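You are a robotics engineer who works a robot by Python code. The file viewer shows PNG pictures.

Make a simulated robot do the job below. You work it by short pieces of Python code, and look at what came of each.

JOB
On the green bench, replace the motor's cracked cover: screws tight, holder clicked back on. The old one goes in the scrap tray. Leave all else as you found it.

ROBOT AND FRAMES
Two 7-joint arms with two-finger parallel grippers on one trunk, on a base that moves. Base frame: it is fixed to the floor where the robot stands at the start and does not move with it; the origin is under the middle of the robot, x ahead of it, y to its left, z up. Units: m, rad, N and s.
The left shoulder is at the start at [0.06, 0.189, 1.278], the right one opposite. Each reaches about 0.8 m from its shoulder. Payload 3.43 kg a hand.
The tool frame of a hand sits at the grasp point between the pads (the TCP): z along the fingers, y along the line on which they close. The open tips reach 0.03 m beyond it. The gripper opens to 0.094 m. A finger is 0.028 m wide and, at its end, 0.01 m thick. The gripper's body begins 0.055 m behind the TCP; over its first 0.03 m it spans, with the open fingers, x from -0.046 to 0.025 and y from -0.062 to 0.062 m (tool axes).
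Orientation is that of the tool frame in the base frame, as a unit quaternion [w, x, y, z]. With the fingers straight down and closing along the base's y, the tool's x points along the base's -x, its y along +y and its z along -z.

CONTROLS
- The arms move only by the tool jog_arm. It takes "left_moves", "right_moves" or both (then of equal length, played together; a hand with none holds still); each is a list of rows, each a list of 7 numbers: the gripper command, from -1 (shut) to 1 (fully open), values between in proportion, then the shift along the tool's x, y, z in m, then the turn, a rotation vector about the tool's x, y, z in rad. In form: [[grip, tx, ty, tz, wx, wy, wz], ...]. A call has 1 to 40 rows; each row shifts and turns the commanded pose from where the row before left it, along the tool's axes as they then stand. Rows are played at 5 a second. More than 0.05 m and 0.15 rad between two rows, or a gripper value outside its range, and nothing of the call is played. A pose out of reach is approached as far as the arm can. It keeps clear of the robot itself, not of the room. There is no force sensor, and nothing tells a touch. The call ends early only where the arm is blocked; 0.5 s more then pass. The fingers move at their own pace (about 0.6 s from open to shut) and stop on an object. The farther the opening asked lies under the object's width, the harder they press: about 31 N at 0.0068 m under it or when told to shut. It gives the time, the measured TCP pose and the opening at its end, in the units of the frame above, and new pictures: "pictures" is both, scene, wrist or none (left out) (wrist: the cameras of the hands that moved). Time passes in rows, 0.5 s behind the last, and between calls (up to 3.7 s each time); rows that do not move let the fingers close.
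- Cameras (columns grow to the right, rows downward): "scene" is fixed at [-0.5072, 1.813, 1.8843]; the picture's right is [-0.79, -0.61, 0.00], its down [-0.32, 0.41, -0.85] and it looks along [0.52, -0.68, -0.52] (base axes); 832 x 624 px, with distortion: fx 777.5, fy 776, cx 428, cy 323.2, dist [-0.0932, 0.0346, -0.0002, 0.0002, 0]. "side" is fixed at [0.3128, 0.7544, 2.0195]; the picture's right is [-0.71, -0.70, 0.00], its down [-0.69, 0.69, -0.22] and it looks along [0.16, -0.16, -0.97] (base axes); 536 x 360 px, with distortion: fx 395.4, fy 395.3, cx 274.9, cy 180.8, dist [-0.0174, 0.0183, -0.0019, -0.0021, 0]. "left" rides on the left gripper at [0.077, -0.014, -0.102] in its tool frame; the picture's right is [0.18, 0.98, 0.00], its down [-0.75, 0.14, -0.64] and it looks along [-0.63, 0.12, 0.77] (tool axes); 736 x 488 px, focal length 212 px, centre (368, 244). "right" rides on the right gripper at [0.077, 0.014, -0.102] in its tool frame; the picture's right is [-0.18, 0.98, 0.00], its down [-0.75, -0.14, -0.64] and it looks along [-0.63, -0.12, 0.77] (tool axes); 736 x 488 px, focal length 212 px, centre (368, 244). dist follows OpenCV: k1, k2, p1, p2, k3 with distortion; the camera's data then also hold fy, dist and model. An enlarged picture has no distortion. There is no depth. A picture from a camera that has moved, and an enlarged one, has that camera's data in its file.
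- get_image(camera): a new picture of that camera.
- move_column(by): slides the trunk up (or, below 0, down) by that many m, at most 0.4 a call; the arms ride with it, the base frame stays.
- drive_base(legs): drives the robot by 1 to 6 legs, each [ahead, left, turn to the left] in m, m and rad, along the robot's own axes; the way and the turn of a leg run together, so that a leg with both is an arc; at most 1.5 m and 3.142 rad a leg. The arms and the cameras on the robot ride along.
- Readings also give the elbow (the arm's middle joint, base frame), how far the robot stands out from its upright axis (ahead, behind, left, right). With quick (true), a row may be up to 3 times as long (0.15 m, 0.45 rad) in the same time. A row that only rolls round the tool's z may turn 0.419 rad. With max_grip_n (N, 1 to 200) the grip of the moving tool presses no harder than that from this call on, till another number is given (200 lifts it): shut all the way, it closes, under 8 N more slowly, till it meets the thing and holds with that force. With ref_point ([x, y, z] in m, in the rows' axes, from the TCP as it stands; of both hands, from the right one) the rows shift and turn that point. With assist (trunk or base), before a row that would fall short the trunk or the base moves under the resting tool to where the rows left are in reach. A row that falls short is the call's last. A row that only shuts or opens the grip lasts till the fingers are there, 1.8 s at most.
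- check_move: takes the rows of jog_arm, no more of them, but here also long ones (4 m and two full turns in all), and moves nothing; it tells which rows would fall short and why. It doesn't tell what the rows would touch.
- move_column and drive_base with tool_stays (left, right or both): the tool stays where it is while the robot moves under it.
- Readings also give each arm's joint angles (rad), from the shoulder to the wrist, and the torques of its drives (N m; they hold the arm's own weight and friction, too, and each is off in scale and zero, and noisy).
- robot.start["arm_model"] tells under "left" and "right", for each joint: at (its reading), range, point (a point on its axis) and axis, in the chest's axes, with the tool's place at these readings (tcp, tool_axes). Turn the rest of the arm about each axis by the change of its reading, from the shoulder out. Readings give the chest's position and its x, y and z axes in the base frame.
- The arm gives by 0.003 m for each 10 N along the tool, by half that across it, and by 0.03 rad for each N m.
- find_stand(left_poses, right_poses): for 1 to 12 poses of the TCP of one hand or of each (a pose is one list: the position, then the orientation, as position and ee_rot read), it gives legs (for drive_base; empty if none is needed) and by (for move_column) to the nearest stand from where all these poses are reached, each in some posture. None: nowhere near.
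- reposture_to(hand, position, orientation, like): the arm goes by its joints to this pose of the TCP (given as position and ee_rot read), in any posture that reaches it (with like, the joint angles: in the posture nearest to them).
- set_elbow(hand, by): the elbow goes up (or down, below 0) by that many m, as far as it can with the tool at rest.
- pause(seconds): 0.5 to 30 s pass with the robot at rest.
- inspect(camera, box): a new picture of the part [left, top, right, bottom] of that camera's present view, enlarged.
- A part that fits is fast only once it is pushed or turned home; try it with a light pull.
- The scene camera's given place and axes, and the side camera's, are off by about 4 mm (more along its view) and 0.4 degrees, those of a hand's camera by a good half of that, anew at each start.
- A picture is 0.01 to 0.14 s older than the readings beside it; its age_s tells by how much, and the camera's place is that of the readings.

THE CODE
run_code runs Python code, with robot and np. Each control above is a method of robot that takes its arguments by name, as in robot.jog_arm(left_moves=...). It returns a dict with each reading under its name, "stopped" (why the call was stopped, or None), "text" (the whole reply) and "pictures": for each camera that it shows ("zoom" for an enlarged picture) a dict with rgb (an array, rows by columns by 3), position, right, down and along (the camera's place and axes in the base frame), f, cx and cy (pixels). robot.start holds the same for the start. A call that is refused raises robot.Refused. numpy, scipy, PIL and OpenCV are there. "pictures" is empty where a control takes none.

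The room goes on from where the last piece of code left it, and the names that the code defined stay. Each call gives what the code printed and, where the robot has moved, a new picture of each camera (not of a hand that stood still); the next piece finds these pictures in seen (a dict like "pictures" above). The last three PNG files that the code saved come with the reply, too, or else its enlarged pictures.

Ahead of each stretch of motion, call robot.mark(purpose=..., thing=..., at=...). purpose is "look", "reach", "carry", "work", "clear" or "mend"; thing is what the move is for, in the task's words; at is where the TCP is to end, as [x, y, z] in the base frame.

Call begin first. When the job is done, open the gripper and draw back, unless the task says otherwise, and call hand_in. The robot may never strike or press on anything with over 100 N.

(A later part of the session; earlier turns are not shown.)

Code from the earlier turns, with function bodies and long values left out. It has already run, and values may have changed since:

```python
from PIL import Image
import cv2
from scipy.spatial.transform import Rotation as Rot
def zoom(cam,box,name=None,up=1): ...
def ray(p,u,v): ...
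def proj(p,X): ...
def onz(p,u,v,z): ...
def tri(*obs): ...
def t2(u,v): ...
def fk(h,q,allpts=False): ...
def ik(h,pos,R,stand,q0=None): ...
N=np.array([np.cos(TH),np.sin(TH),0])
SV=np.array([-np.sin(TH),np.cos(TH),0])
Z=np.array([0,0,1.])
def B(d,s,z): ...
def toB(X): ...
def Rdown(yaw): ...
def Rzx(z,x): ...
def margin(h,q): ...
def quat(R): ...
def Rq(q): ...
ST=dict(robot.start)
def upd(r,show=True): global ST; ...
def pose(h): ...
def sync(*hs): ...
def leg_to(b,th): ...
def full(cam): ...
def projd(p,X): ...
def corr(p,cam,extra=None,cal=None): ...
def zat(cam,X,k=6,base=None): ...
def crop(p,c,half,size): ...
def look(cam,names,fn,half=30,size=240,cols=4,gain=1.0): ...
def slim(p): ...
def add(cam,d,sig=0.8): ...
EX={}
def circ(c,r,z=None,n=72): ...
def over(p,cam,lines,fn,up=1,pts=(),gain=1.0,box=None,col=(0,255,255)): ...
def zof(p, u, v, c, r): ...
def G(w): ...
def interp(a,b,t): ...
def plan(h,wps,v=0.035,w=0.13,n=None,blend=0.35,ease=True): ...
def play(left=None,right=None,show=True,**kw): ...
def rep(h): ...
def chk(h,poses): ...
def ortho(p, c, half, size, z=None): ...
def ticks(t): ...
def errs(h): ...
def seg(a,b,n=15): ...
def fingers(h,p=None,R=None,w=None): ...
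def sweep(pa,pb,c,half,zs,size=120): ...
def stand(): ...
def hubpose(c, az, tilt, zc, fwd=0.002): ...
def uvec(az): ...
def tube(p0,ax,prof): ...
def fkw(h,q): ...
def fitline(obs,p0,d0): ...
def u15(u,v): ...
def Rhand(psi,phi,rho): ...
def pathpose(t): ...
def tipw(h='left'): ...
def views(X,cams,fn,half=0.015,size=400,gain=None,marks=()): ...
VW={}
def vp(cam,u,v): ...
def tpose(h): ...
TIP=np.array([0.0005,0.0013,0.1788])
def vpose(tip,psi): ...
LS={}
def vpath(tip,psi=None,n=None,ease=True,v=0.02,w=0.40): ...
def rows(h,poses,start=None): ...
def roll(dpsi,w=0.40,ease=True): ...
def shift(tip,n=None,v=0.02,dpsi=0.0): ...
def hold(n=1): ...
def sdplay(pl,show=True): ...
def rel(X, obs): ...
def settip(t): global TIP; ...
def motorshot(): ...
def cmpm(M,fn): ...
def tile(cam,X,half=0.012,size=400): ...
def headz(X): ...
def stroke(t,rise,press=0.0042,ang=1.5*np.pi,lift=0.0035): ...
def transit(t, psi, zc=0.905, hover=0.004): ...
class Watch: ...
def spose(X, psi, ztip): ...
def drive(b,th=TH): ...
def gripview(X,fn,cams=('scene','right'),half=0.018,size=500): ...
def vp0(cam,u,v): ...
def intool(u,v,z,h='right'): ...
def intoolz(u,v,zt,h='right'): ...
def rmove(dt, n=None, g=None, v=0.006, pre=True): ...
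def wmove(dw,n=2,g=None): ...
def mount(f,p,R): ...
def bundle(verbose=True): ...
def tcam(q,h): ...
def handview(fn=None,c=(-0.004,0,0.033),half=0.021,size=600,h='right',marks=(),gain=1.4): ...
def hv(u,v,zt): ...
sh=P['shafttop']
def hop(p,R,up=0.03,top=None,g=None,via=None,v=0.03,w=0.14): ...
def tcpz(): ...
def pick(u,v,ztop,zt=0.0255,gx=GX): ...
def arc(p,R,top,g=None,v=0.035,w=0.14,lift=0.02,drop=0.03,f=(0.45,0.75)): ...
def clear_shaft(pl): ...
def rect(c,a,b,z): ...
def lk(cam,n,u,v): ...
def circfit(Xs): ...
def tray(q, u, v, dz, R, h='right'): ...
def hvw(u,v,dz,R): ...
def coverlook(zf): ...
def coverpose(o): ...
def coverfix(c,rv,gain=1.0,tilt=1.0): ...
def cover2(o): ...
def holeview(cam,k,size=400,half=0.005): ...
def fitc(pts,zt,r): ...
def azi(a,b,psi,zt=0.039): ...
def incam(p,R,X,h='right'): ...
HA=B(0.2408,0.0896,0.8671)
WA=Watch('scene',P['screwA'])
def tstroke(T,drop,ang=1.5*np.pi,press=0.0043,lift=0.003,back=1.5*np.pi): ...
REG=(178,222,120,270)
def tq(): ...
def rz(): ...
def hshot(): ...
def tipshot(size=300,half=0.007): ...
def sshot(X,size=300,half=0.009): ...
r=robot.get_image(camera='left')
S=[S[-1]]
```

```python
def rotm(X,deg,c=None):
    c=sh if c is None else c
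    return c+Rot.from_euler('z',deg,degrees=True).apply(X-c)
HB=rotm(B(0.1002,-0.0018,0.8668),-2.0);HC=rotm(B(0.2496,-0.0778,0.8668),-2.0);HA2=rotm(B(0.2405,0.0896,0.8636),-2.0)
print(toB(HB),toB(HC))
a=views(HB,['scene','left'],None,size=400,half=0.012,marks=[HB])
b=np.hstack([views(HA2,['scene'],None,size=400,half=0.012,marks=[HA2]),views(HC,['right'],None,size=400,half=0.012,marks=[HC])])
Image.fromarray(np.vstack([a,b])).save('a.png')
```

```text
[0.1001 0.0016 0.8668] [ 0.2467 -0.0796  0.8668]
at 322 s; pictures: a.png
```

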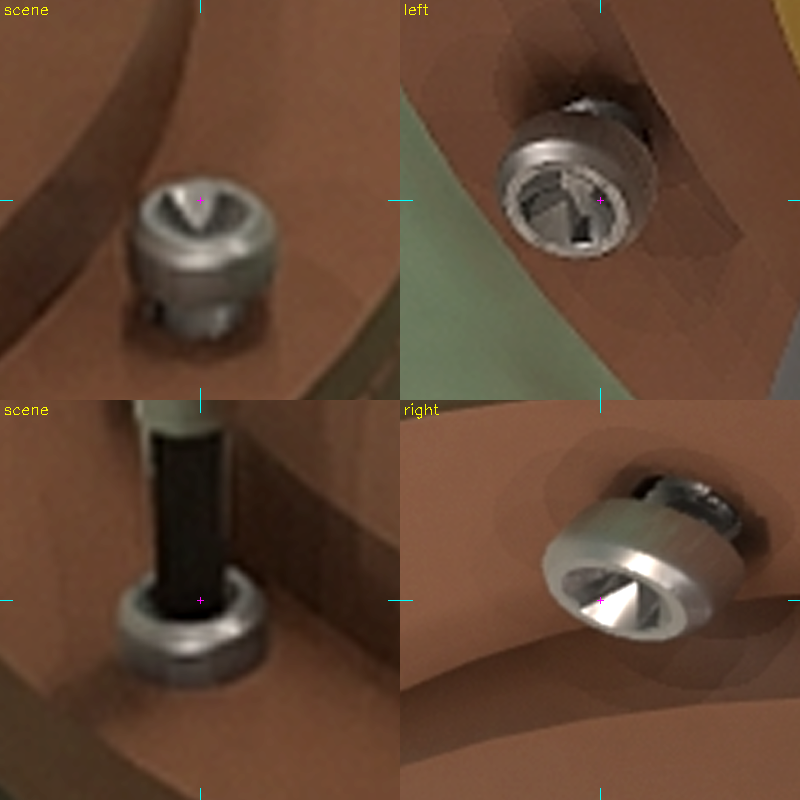

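```python
HB=B(0.0997,0.0020,0.8667);OFF=N*0.0012+SV*0.0005-Z*0.0012
t1=LS['tip']+N*0.002-SV*0.0015
robot.mark(purpose='carry',thing='screwdriver to screw B',at=[float(x) for x in vpose(HB+OFF+Z*0.004,np.radians(251.7))[0]])
pl=shift(t1+Z*0.001,n=1,dpsi=0.04)+shift(t1+Z*0.009,n=2)+transit(HB+OFF,np.radians(251.7),zc=0.905,hover=0.004)
print(len(pl));sdplay(pl)
views(HB,['scene','left'],'a.png',size=500,half=0.012)
views(HA2,['scene','left'],'b.png',size=500,half=0.012)
```

```text
19
t 325.9 left B [0.098  0.0007 1.0492] err(mm) [-3.  -1.4  1.5] rot [ 4. -4. -6.] w 0.0333 q [-0.85  0.48  0.7   1.61 -0.01  0.35  2.11] tq [0.65, -8.93, -12.82, -2.57, 0.06, -0.05, -0.08]
   tip read [0.0988 0.0016 0.871 ] cmd [0.1009 0.0025 0.8695] psi 251.7
at 326 s; pictures: scene, left, side, a.png, b.png
```

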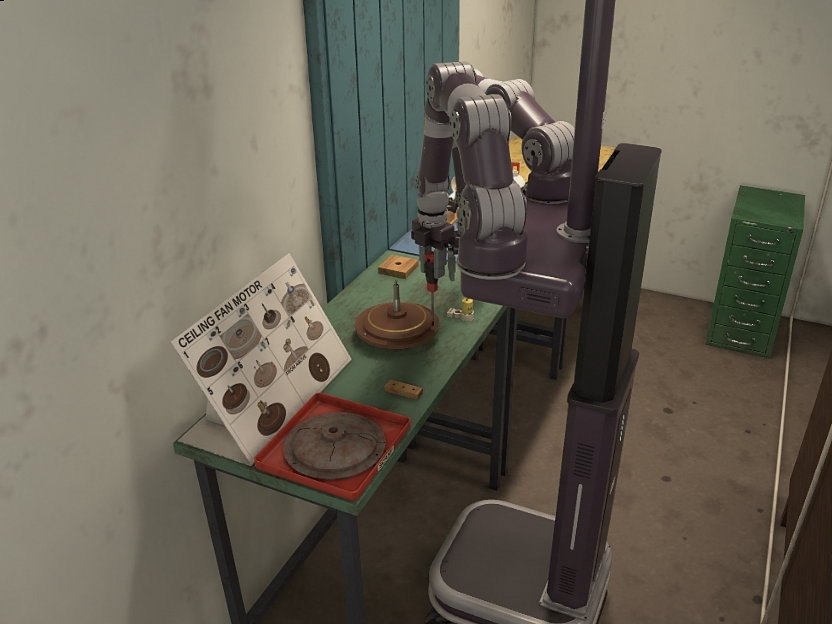

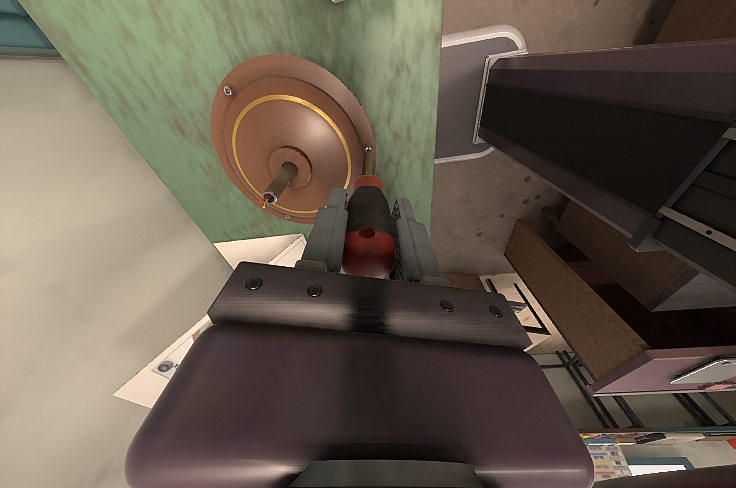

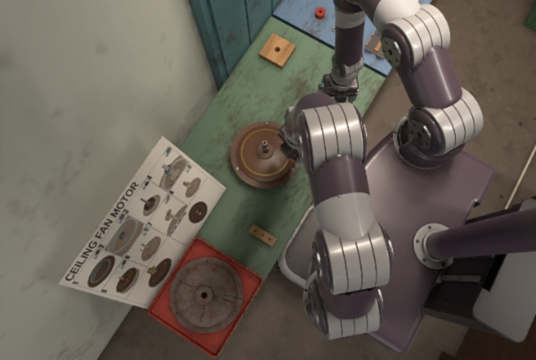

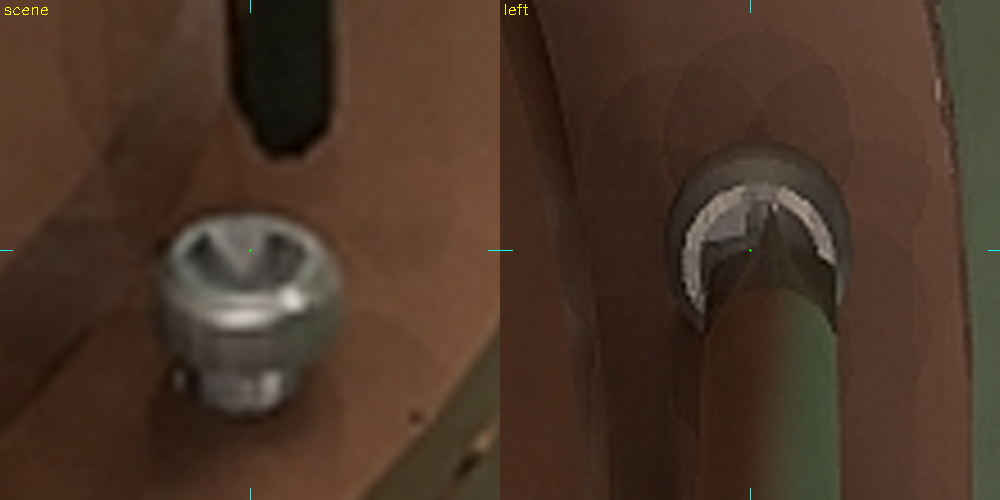

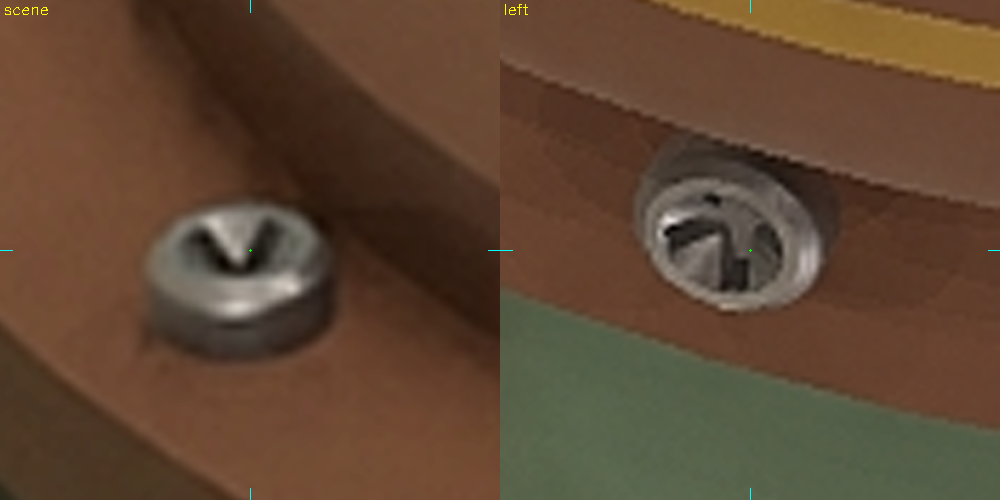

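```python
views(HB,['scene','left'],None,size=500,half=0.012)
dB=rel(HB,{'scene':((283,158),(250,255),0.0),'left':((771,263),(760,255),0.003)})
Image.fromarray(tipshot(size=600)).save('a.png')
```

```text
tip - target (mm) [-0.87 -1.78  4.69] res px [-1.6 -0.2  1.4 -0.7]
at 326 s; pictures: a.png
```

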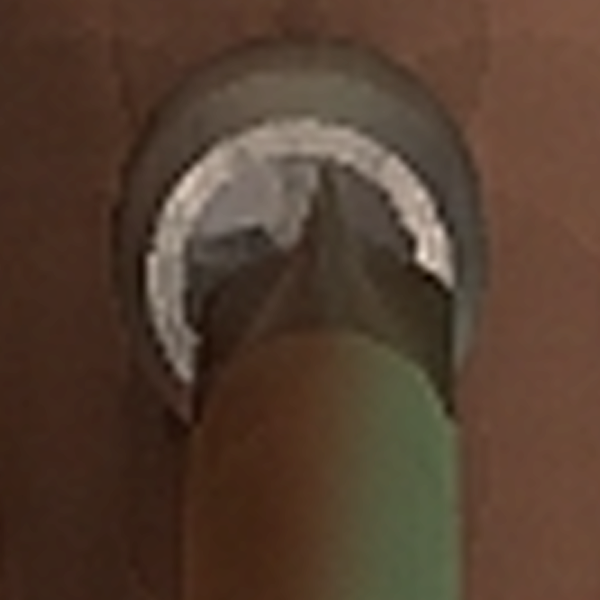

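```python
dT=hv(326,264,0.175)-hv(300,300,0.175);print(dT*1000)
settip(TIP+dT*0.9);print(TIP,toB(LS['tip']))
WB=Watch('scene',B(0.0997,0.0020,0.8636))
TB=LS['tip']-dB;print(toB(TB))
robot.mark(purpose='work',thing='tighten screw B',at=[float(x) for x in vpose(TB-Z*0.004,LS['psi'])[0]])
sdplay(shift(TB+Z*0.003,n=1)+shift(TB-Z*0.0042,n=3))
views(HB,['scene','left'],'a.png',size=500,half=0.012)
```

```text
[0.8954 0.4464 0.    ]
[0.0005 0.0006 0.1782] [0.1003 0.0019 0.8695]
[0.1011 0.0036 0.8648]
t 327.1 left B [0.0989 0.0023 1.0412] err(mm) [-3.  -1.6  2.4] rot [ 3. -6. -6.] w 0.0333 q [-0.84  0.5   0.71  1.6  -0.02  0.32  2.1 ] tq [0.24, -8.44, -10.93, -1.66, -0.03, 0.16, -0.01]
   tip read [0.0993 0.0023 0.863 ] cmd [0.1011 0.0036 0.8606] psi 251.7
at 327 s; pictures: scene, left, side, a.png
```

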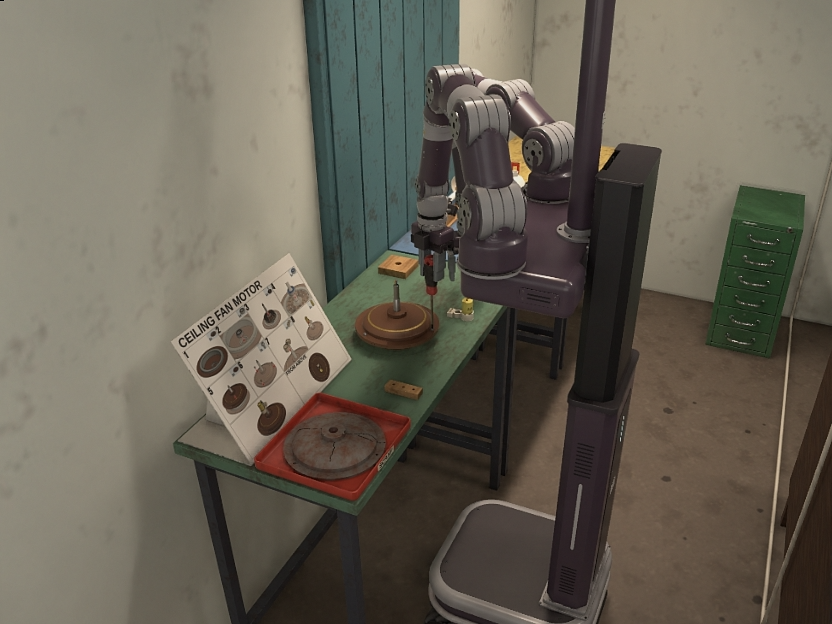

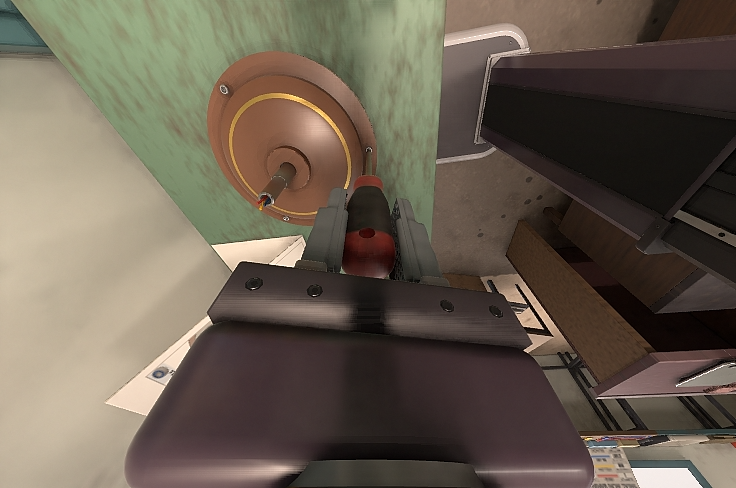

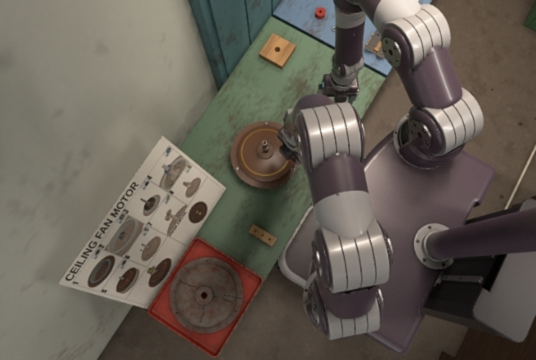

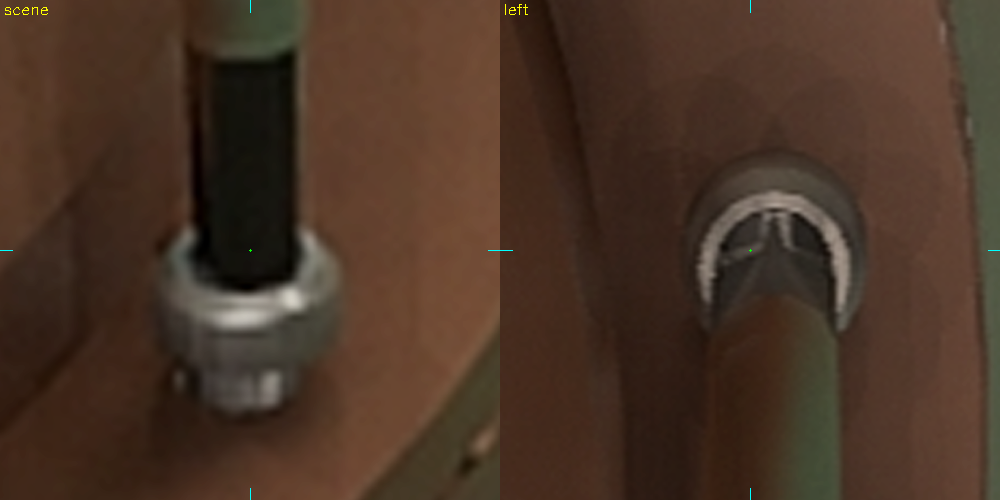

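```python
sdplay(roll(-1.5*np.pi))
REG=(185,228,122,275)
r,v=WB.rise(REG);print('rise',r,v);drop=-r
if abs(drop-0.0006)<0.0003:
  for i in range(4):
    tstroke(TB,drop)
    r,v=WB.rise(REG);print('rise',r,v)
    ok=abs(-r-drop-0.0006)<0.0003 and v>0.8 and abs(tq())<0.2
    drop=-r
    if not ok: break
views(HB,['scene','left'],'a.png',size=500,half=0.012)
Image.fromarray(np.hstack([WB.first,WB.last])).save('b.png')
```

```text
t 330.0 left B [0.0993 0.0024 1.0413] err(mm) [-1.5 -1.9  2.5] rot [ 4.  4. -3.] w 0.0334 q [-0.84  0.51  0.7   1.6   0.    0.33 -2.63] tq [0.42, -8.75, -11.11, -1.75, -0.04, -0.31, 0.0]
   tip read [0.0991 0.0026 0.8631] cmd [0.1011 0.0036 0.8606] psi -18.3
rise -0.0007059677171795116 0.9569505453109741
t 336.7 left B [0.0985 0.0035 1.04  ] err(mm) [-2.4 -0.9  2. ] rot [  0.   2. -11.] w 0.0334 q [-0.84  0.52  0.68  1.62  0.    0.32 -2.64] tq [0.63, -8.77, -11.79, -2.24, -0.06, -0.38, -0.08]
   tip read [0.0984 0.0028 0.8618] cmd [0.1011 0.0036 0.8598] psi -18.3
rise -0.001271060435800713 0.9729551076889038
t 343.1 left B [0.0988 0.0029 1.0406] err(mm) [-2.  -1.5  3.2] rot [  4.   8. -15.] w 0.0333 q [-0.84  0.53  0.67  1.62  0.    0.32 -2.64] tq [0.25, -8.79, -11.68, -2.2, 0.05, -0.5, 0.13]
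   tip read [0.0979 0.0032 0.8624] cmd [0.1011 0.0036 0.8592] psi -18.3
rise -0.0018357992156690347 0.9600797295570374
t 349.5 left B [0.0975 0.0028 1.0384] err(mm) [-3.4 -1.6  1.5] rot [ 4. -2. -7.] w 0.0333 q [-0.84  0.53  0.67  1.64 -0.01  0.31 -2.62] tq [0.98, -8.82, -11.57, -2.14, 0.16, -0.36, -0.31]
   tip read [0.0983 0.0026 0.8602] cmd [0.1011 0.0036 0.8587] psi -18.3
rise -0.0024010689036666763 0.9807800054550171
at 349 s; pictures: scene, left, side, a.png, b.png
```

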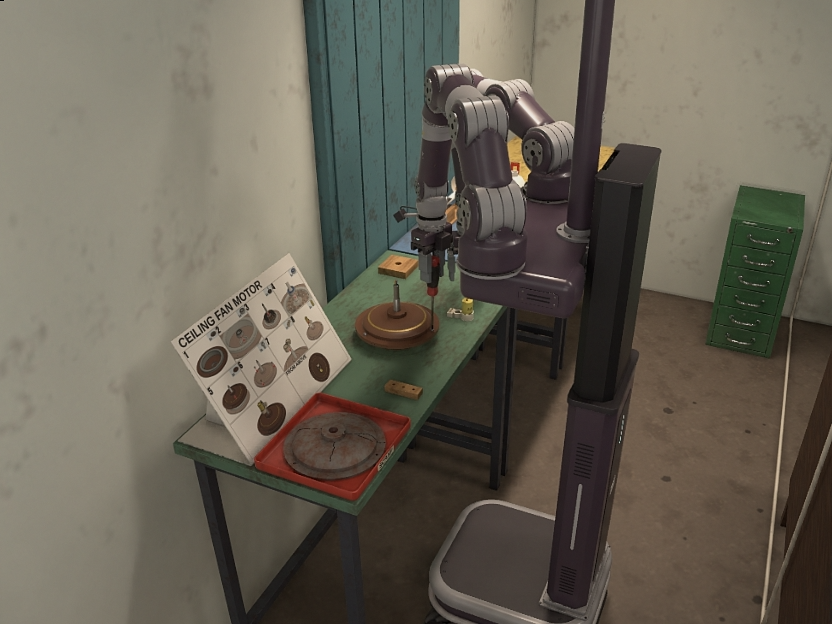

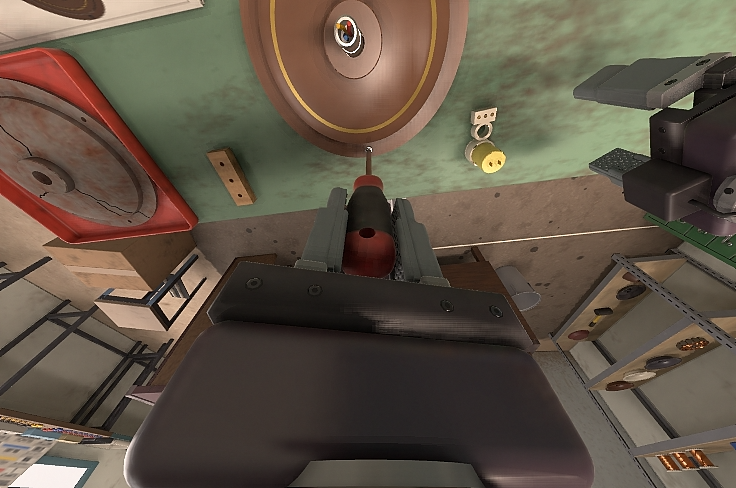

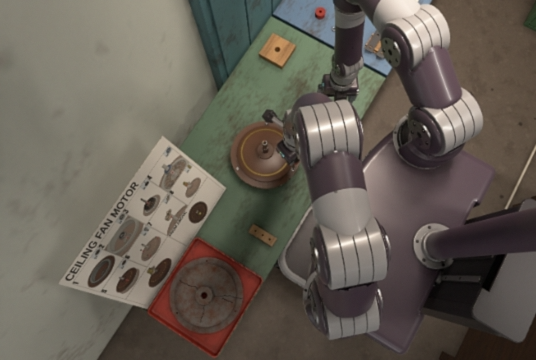

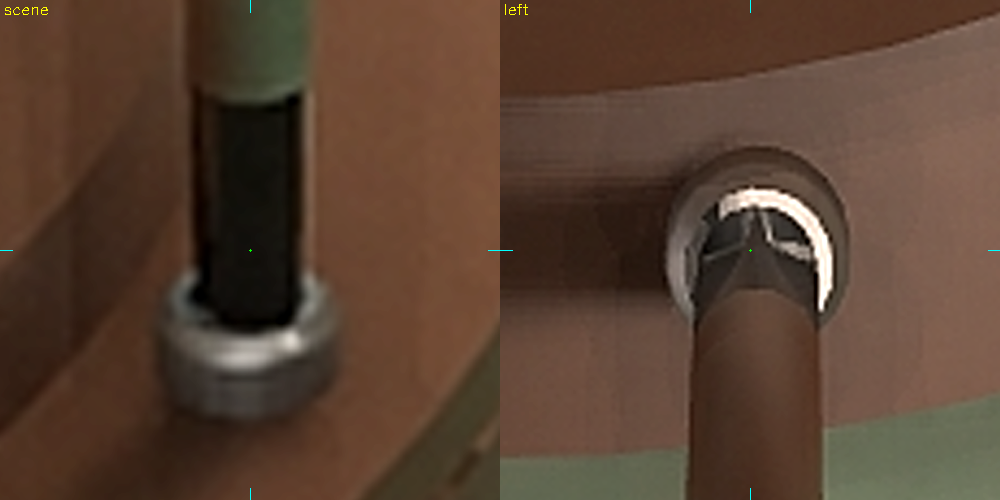

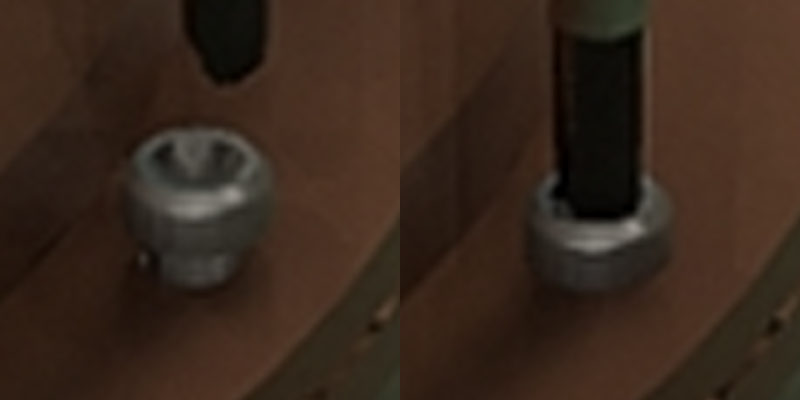

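```python
def log(W,REG): 
    r=W.rise(REG);print('psi',round(np.degrees(LS['psi'])),'rise',round(r[0]*1000,2),round(r[1],2),'tq',ST['left_joint torques'],round(rz(),4));return -r[0]
M0=motorshot()
tstroke(TB,drop,ang=np.pi/2,press=0.0044);d1=log(WB,REG)
if tq()>-0.3 and d1>drop+0.0001:
    sdplay(roll(-np.pi),show=False);d1=log(WB,REG)
views(HB,['scene','left'],'a.png',size=500,half=0.012)
```

```text
t 354.2 left B [0.1001 0.0012 1.0401] err(mm) [-1.3 -1.7  3.9] rot [-2.  8. -9.] w 0.0333 q [-0.84  0.55  0.65  1.63  0.01  0.32  0.49] tq [0.66, -8.48, -11.2, -2.01, 0.15, -0.23, -0.13]
   tip read [0.0983 0.002  0.8619] cmd [0.1011 0.0036 0.858 ] psi 161.7
psi 162 rise -2.61 0.96 tq [0.66, -8.48, -11.2, -2.01, 0.15, -0.23, -0.13] -0.0088
psi -18 rise -3.04 0.96 tq [0.22, -8.95, -11.17, -1.78, -0.01, -0.37, -0.06] -0.0088
at 356 s; pictures: scene, side, a.png
```

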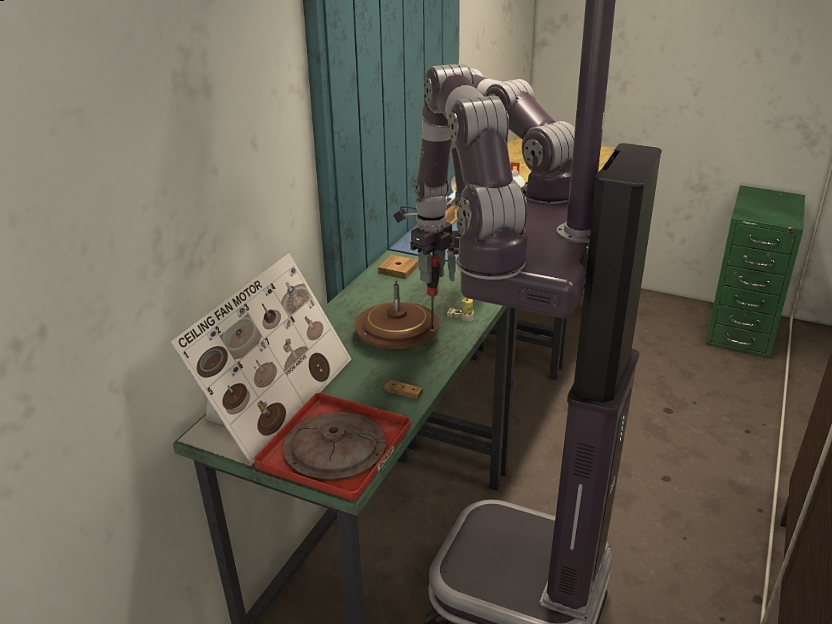

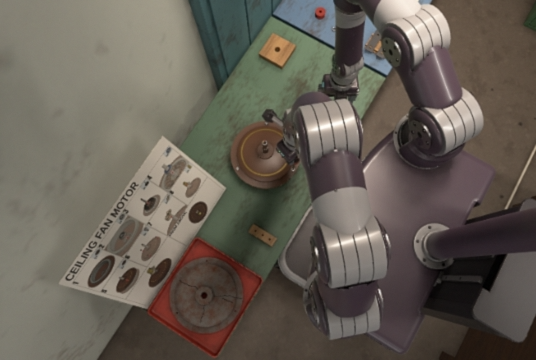

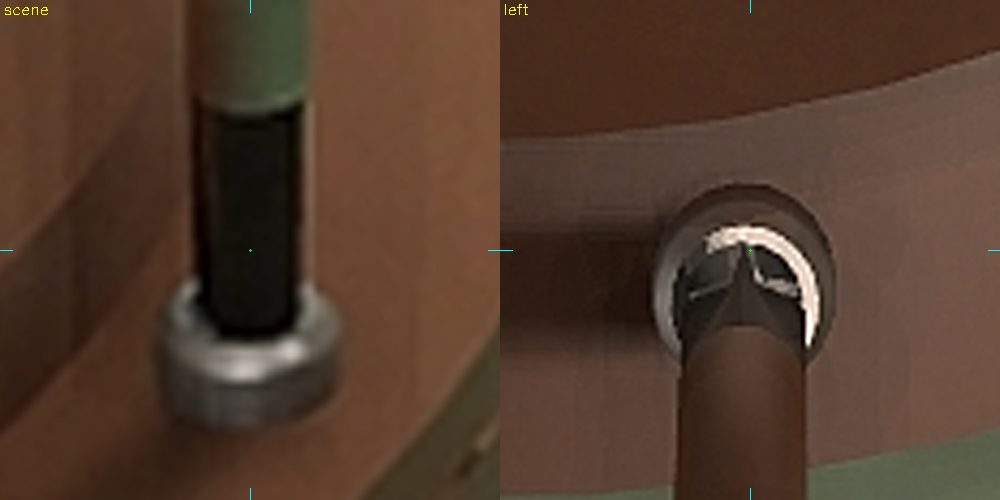

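```python
drop=0.00304
tstroke(TB,drop,ang=np.radians(112),press=0.0043);log(WB,REG)
def nip(W,REG,goal=0.80,mx=5):
    for i in range(mx):
        t=-tq()-0.03
        if t>=goal-0.06: break
        a=float(np.clip((goal-t)/0.45*0.7,0.15,0.8))
        sdplay(roll(-a),show=False);log(W,REG)
        if ST['left_joint angles'][6]<-2.5: break
nip(WB,REG,mx=2)
views(HB,['scene','left'],'a.png',size=500,half=0.012);cmpm(motorshot(),'b.png')
```

```text
t 361.5 left B [0.0998 0.0007 1.0388] err(mm) [-1.4 -2.2  3.1] rot [-0.  8. -3.] w 0.0333 q [-0.84  0.55  0.65  1.63  0.01  0.31  0.12] tq [0.47, -9.0, -11.26, -1.97, -0.28, -0.35, 0.01]
   tip read [0.0983 0.0018 0.8606] cmd [0.1011 0.0036 0.8575] psi 139.7
psi 140 rise -3.25 0.97 tq [0.47, -9.0, -11.26, -1.97, -0.28, -0.35, 0.01] -0.0032
psi 94 rise -3.32 0.97 tq [0.33, -7.98, -11.1, -1.4, -0.15, 0.04, -0.43] 0.0042
psi 58 rise -3.32 0.97 tq [0.29, -8.4, -11.22, -1.74, -0.44, 0.38, -0.69] 0.0161
at 363 s; pictures: scene, left, side, a.png, b.png
```

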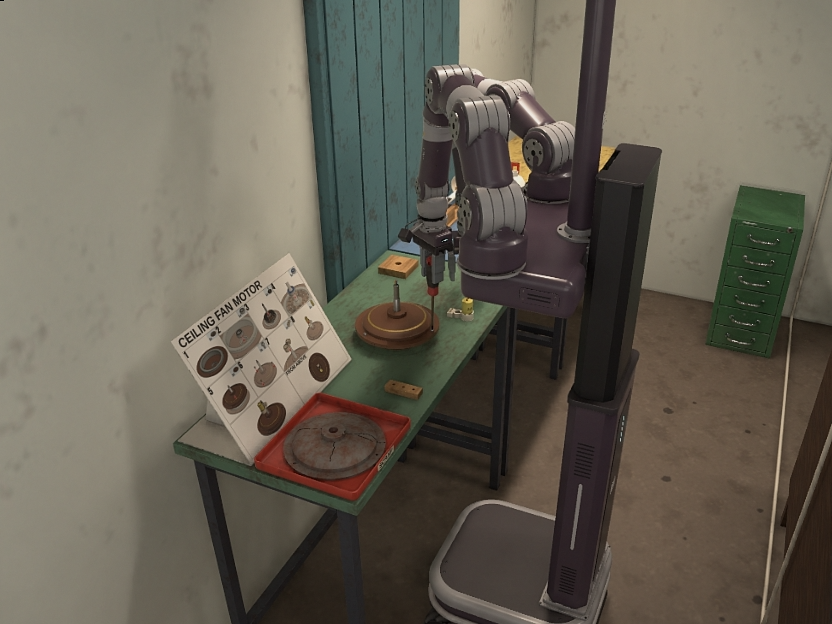

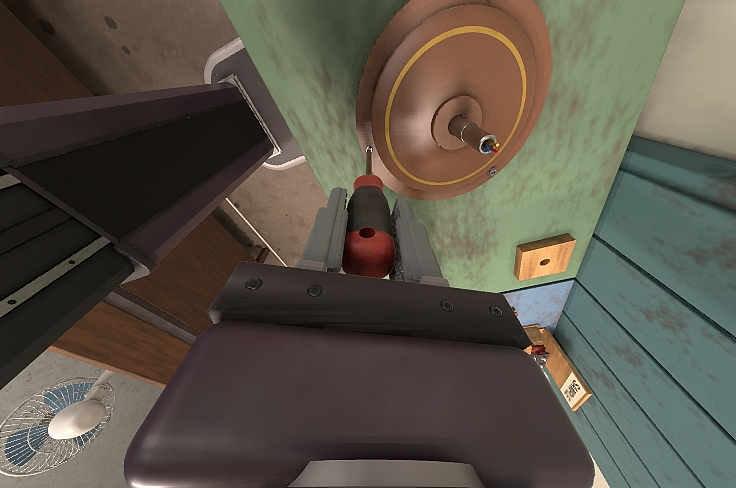

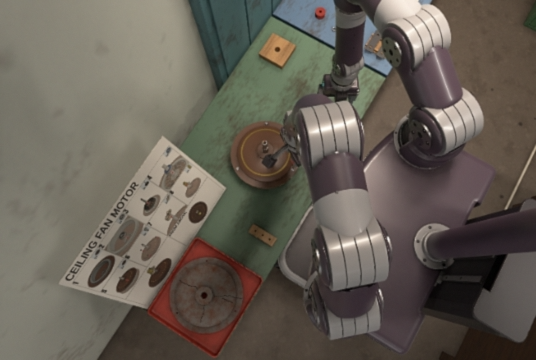

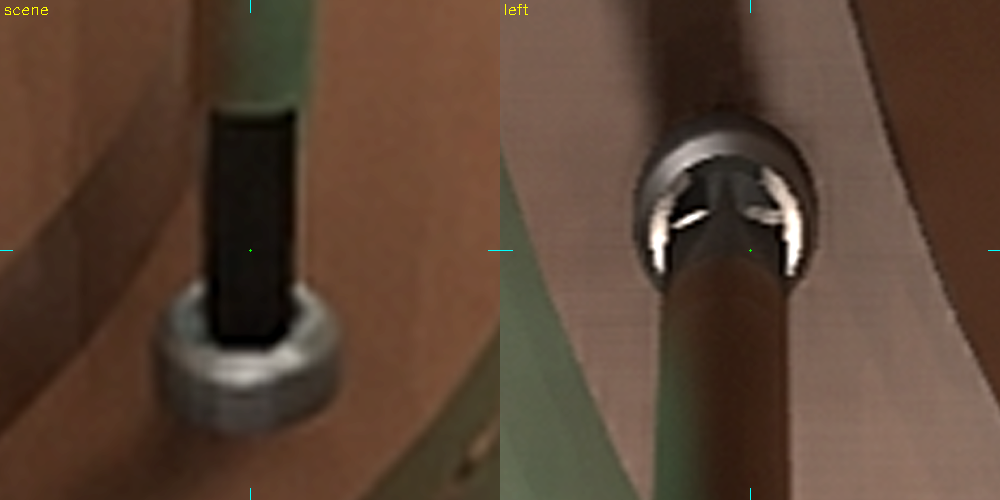

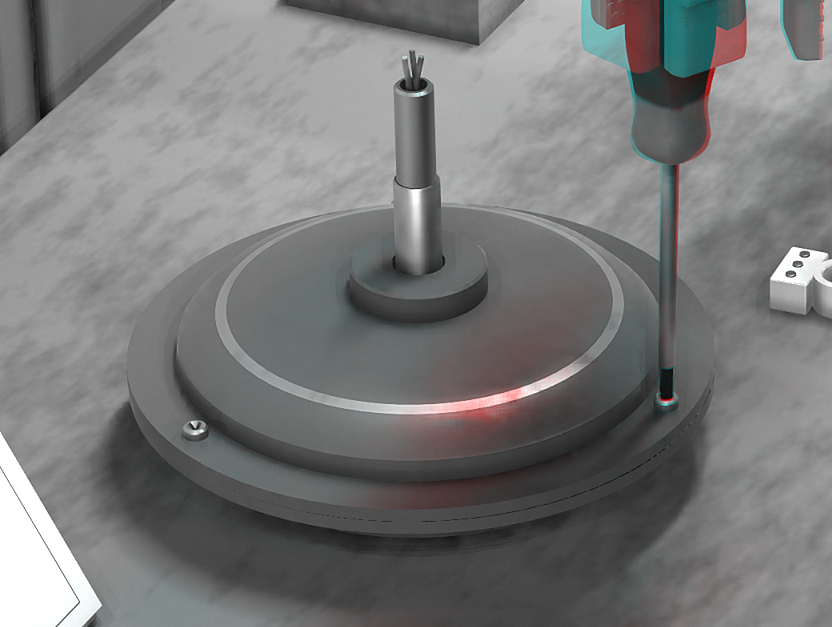

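```python
sdplay(roll(-0.42,w=0.22),show=False);log(WB,REG)
views(HB,['scene','left'],'a.png',size=500,half=0.012);cmpm(motorshot(),'b.png')
views(HC,['right','left'],'c.png',size=500,half=0.012,marks=[HC])
```

```text
psi 34 rise -5.01 0.97 tq [-0.72, -8.7, -12.38, -2.49, -0.35, -0.65, -0.96] 0.0187
at 364 s; pictures: scene, left, side, a.png, b.png, c.png
```

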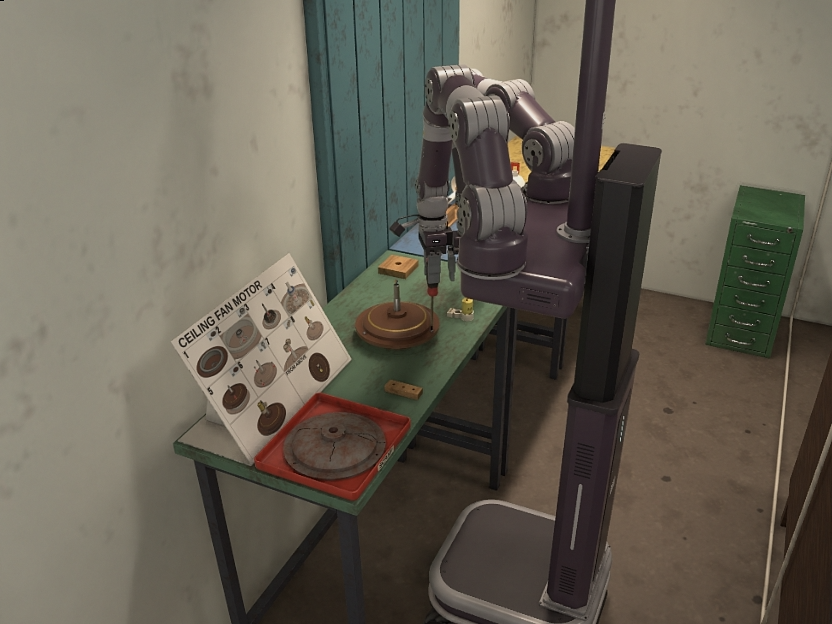

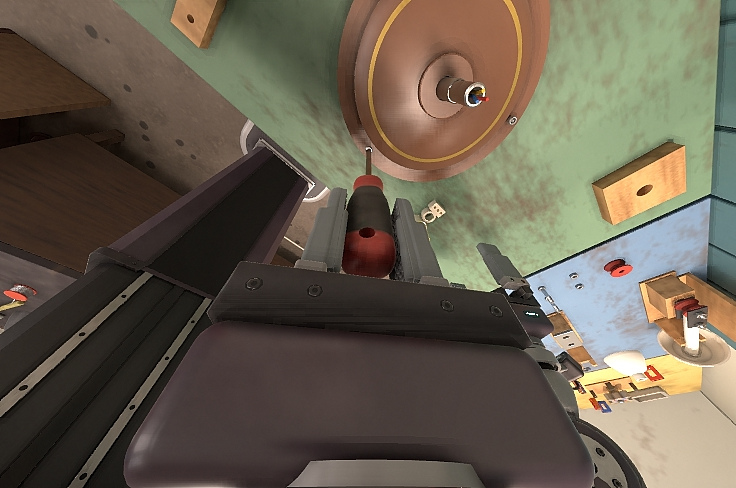

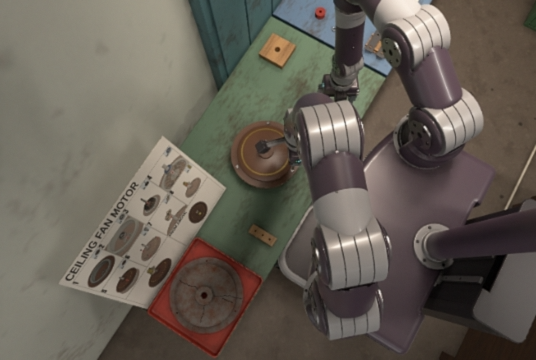

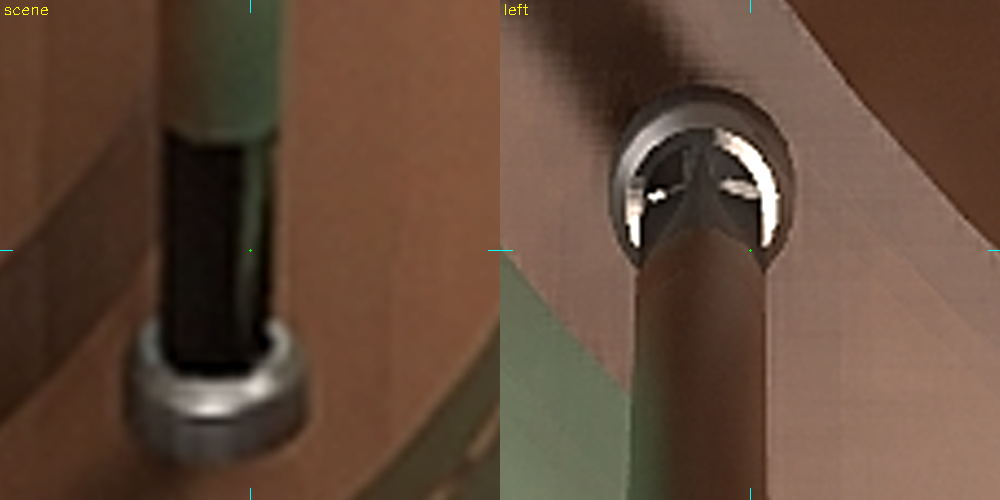

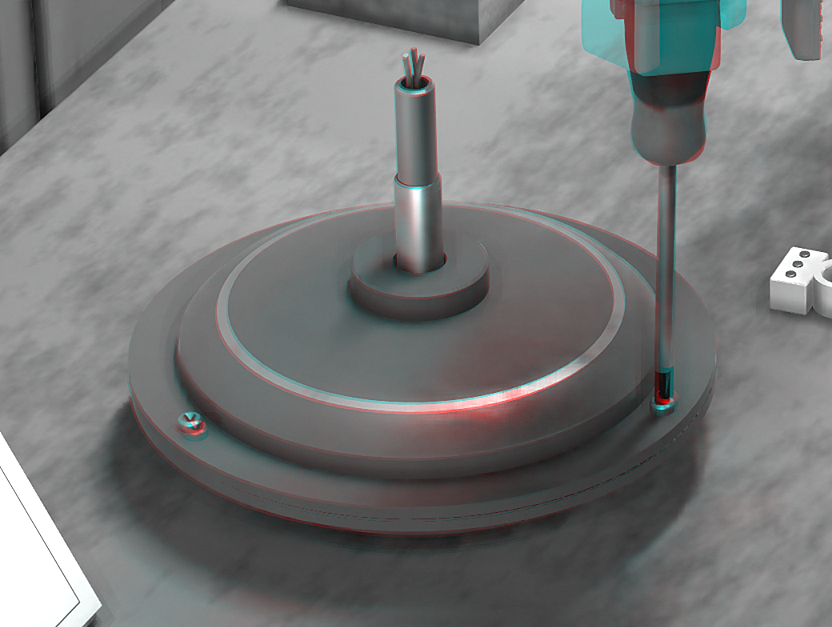

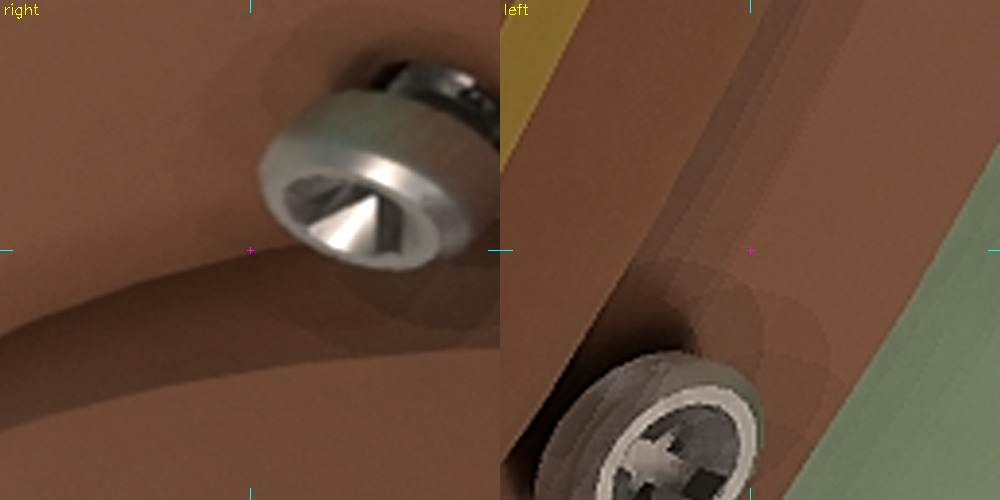

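```python
def vpt(cam,u,v):
    q,c,s,u0,v0=VW[cam];return (corr(q,cam,EX.get((cam,q['t']))),)+tuple(c+(np.array([u,v])-[u0,v0])/s)
a=onz(*vpt('right',345,216),0.8668);b=onz(*vpt('left',680,455),0.8668);print(toB(a),toB(b))
HC=(a+b)/2
views(HC,['right','left'],'c.png',size=500,half=0.012,marks=[HC])
views(sh,['scene'],'a.png',size=500,half=0.015,marks=[sh])
```

```text
[ 0.2422 -0.084   0.8668] [ 0.241  -0.0861  0.8668]
at 364 s; pictures: c.png, a.png
```

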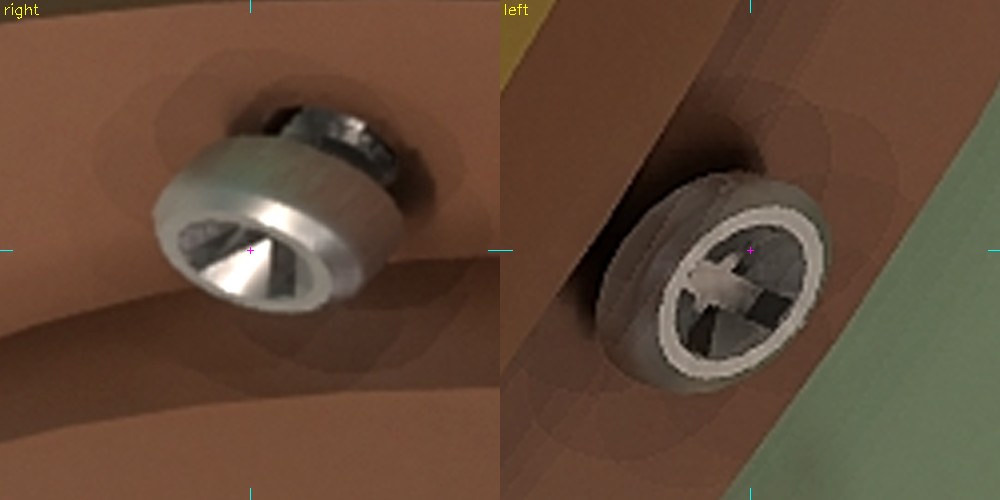

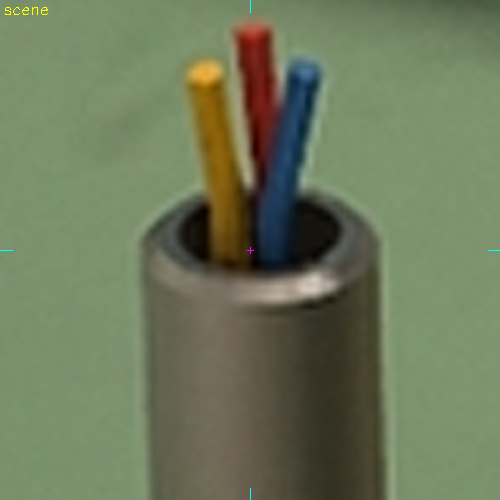

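```python
HC=B(0.2420,-0.0843,0.8667);OFF=N*0.0014+SV*0.0012-Z*0.0017
t1=LS['tip']+SV*0.002
robot.mark(purpose='carry',thing='screwdriver to screw C',at=[float(x) for x in vpose(HC+OFF+Z*0.0045,np.radians(283.5))[0]])
pl=shift(t1+Z*0.001,n=1,dpsi=0.04)+shift(t1+Z*0.009,n=2)+transit(HC+OFF,np.radians(283.5),zc=0.905,hover=0.0045)
print(len(pl));sdplay(pl)
views(HC,['right','left'],'a.png',size=500,half=0.012)
Image.fromarray(tipshot(size=600)).save('b.png')
```

```text
22
t 368.8 left B [ 0.2431 -0.083   1.0499] err(mm) [-0.7 -0.6  2.2] rot [ -2.   1. -10.] w 0.0333 q [-0.74  1.02  0.32  0.98  0.    0.81  2.54] tq [-0.05, -12.95, -15.96, -4.15, 0.04, -0.04, 0.0]
   tip read [ 0.2424 -0.0839  0.8717] cmd [ 0.2434 -0.0831  0.8695] psi 283.5
at 369 s; pictures: scene, left, side, a.png, b.png
```

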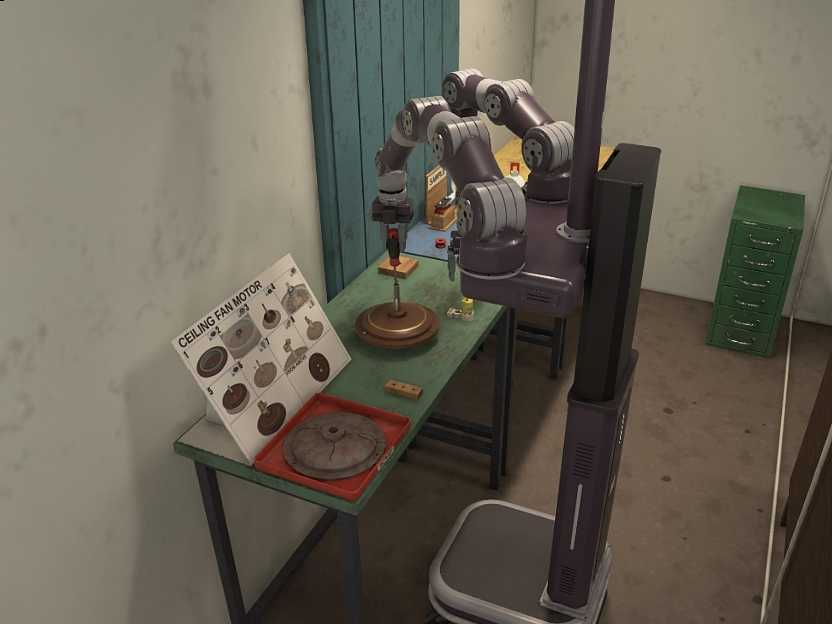

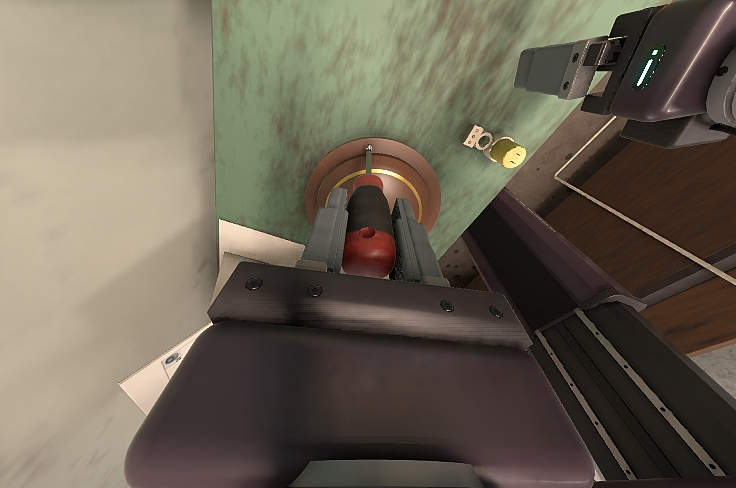

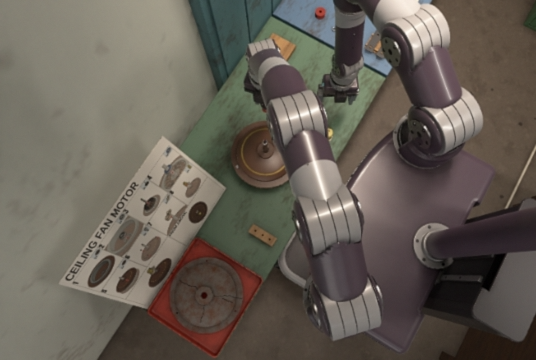

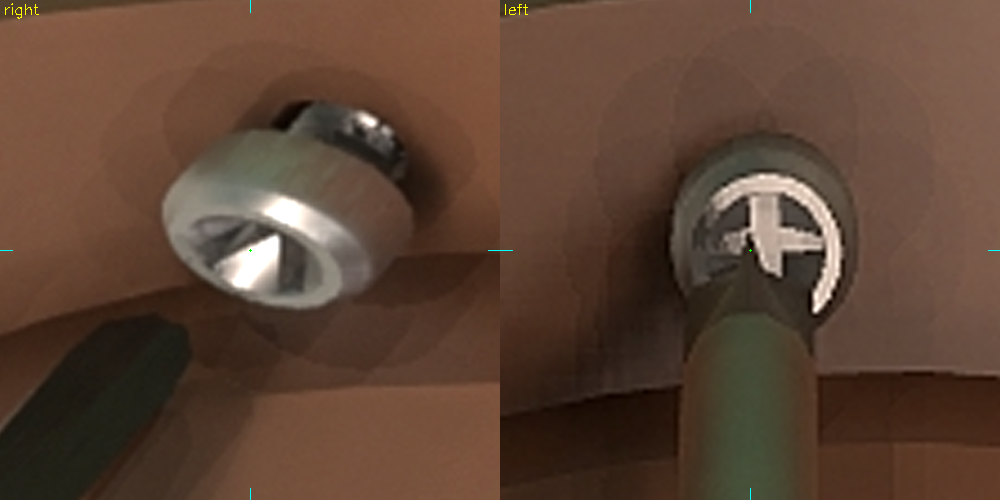

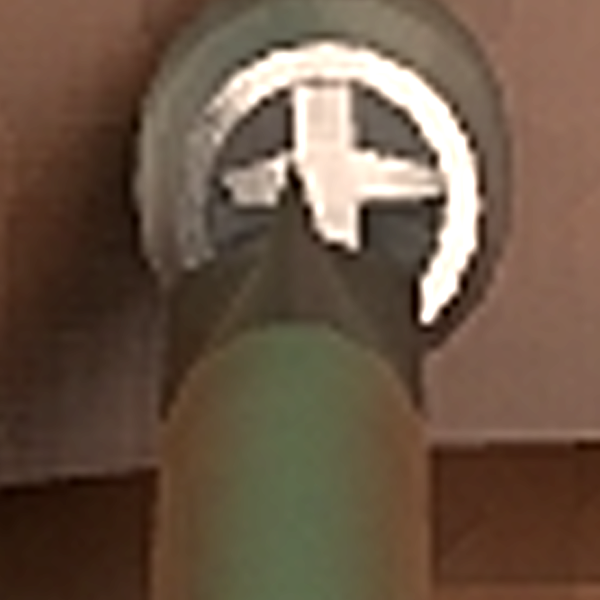

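```python
dC=rel(HC,{'right':((170,331),(255,257),0.0),'left':((748,290),(766,247),0.003)})
dT=hv(291,262,0.175)-hv(300,300,0.175);print(dT*1000)
settip(TIP+dT*0.9);print(TIP,toB(LS['tip']))
WC=Watch('right',HC-Z*0.003)
TC=LS['tip']-dC;print(toB(TC))
robot.mark(purpose='work',thing='tighten screw C',at=[float(x) for x in vpose(TC-Z*0.004,LS['psi'])[0]])
sdplay(shift(TC+Z*0.003,n=1)+shift(TC-Z*0.0042,n=3))
views(HC,['right','left'],'a.png',size=500,half=0.012)
Image.fromarray(np.hstack([WC.first,WC.shot()])).save('b.png')
```

```text
tip - target (mm) [0.88 0.2  4.82] res px [-0.7 -1.1  0.7  1.1]
[ 0.7871 -0.3632 -0.    ]
[0.0012 0.0003 0.1782] [ 0.2439 -0.0837  0.8695]
[ 0.243  -0.0839  0.8647]
t 370.0 left B [ 0.2416 -0.0837  1.0427] err(mm) [-1.3 -1.   4. ] rot [ 1.  2. -7.] w 0.0333 q [-0.75  1.04  0.32  0.97 -0.    0.81  2.54] tq [-0.09, -11.79, -14.11, -3.51, 0.12, -0.09, 0.02]
   tip read [ 0.2414 -0.0847  0.8645] cmd [ 0.243  -0.0839  0.8605] psi 283.5
at 370 s; pictures: scene, left, side, a.png, b.png
```

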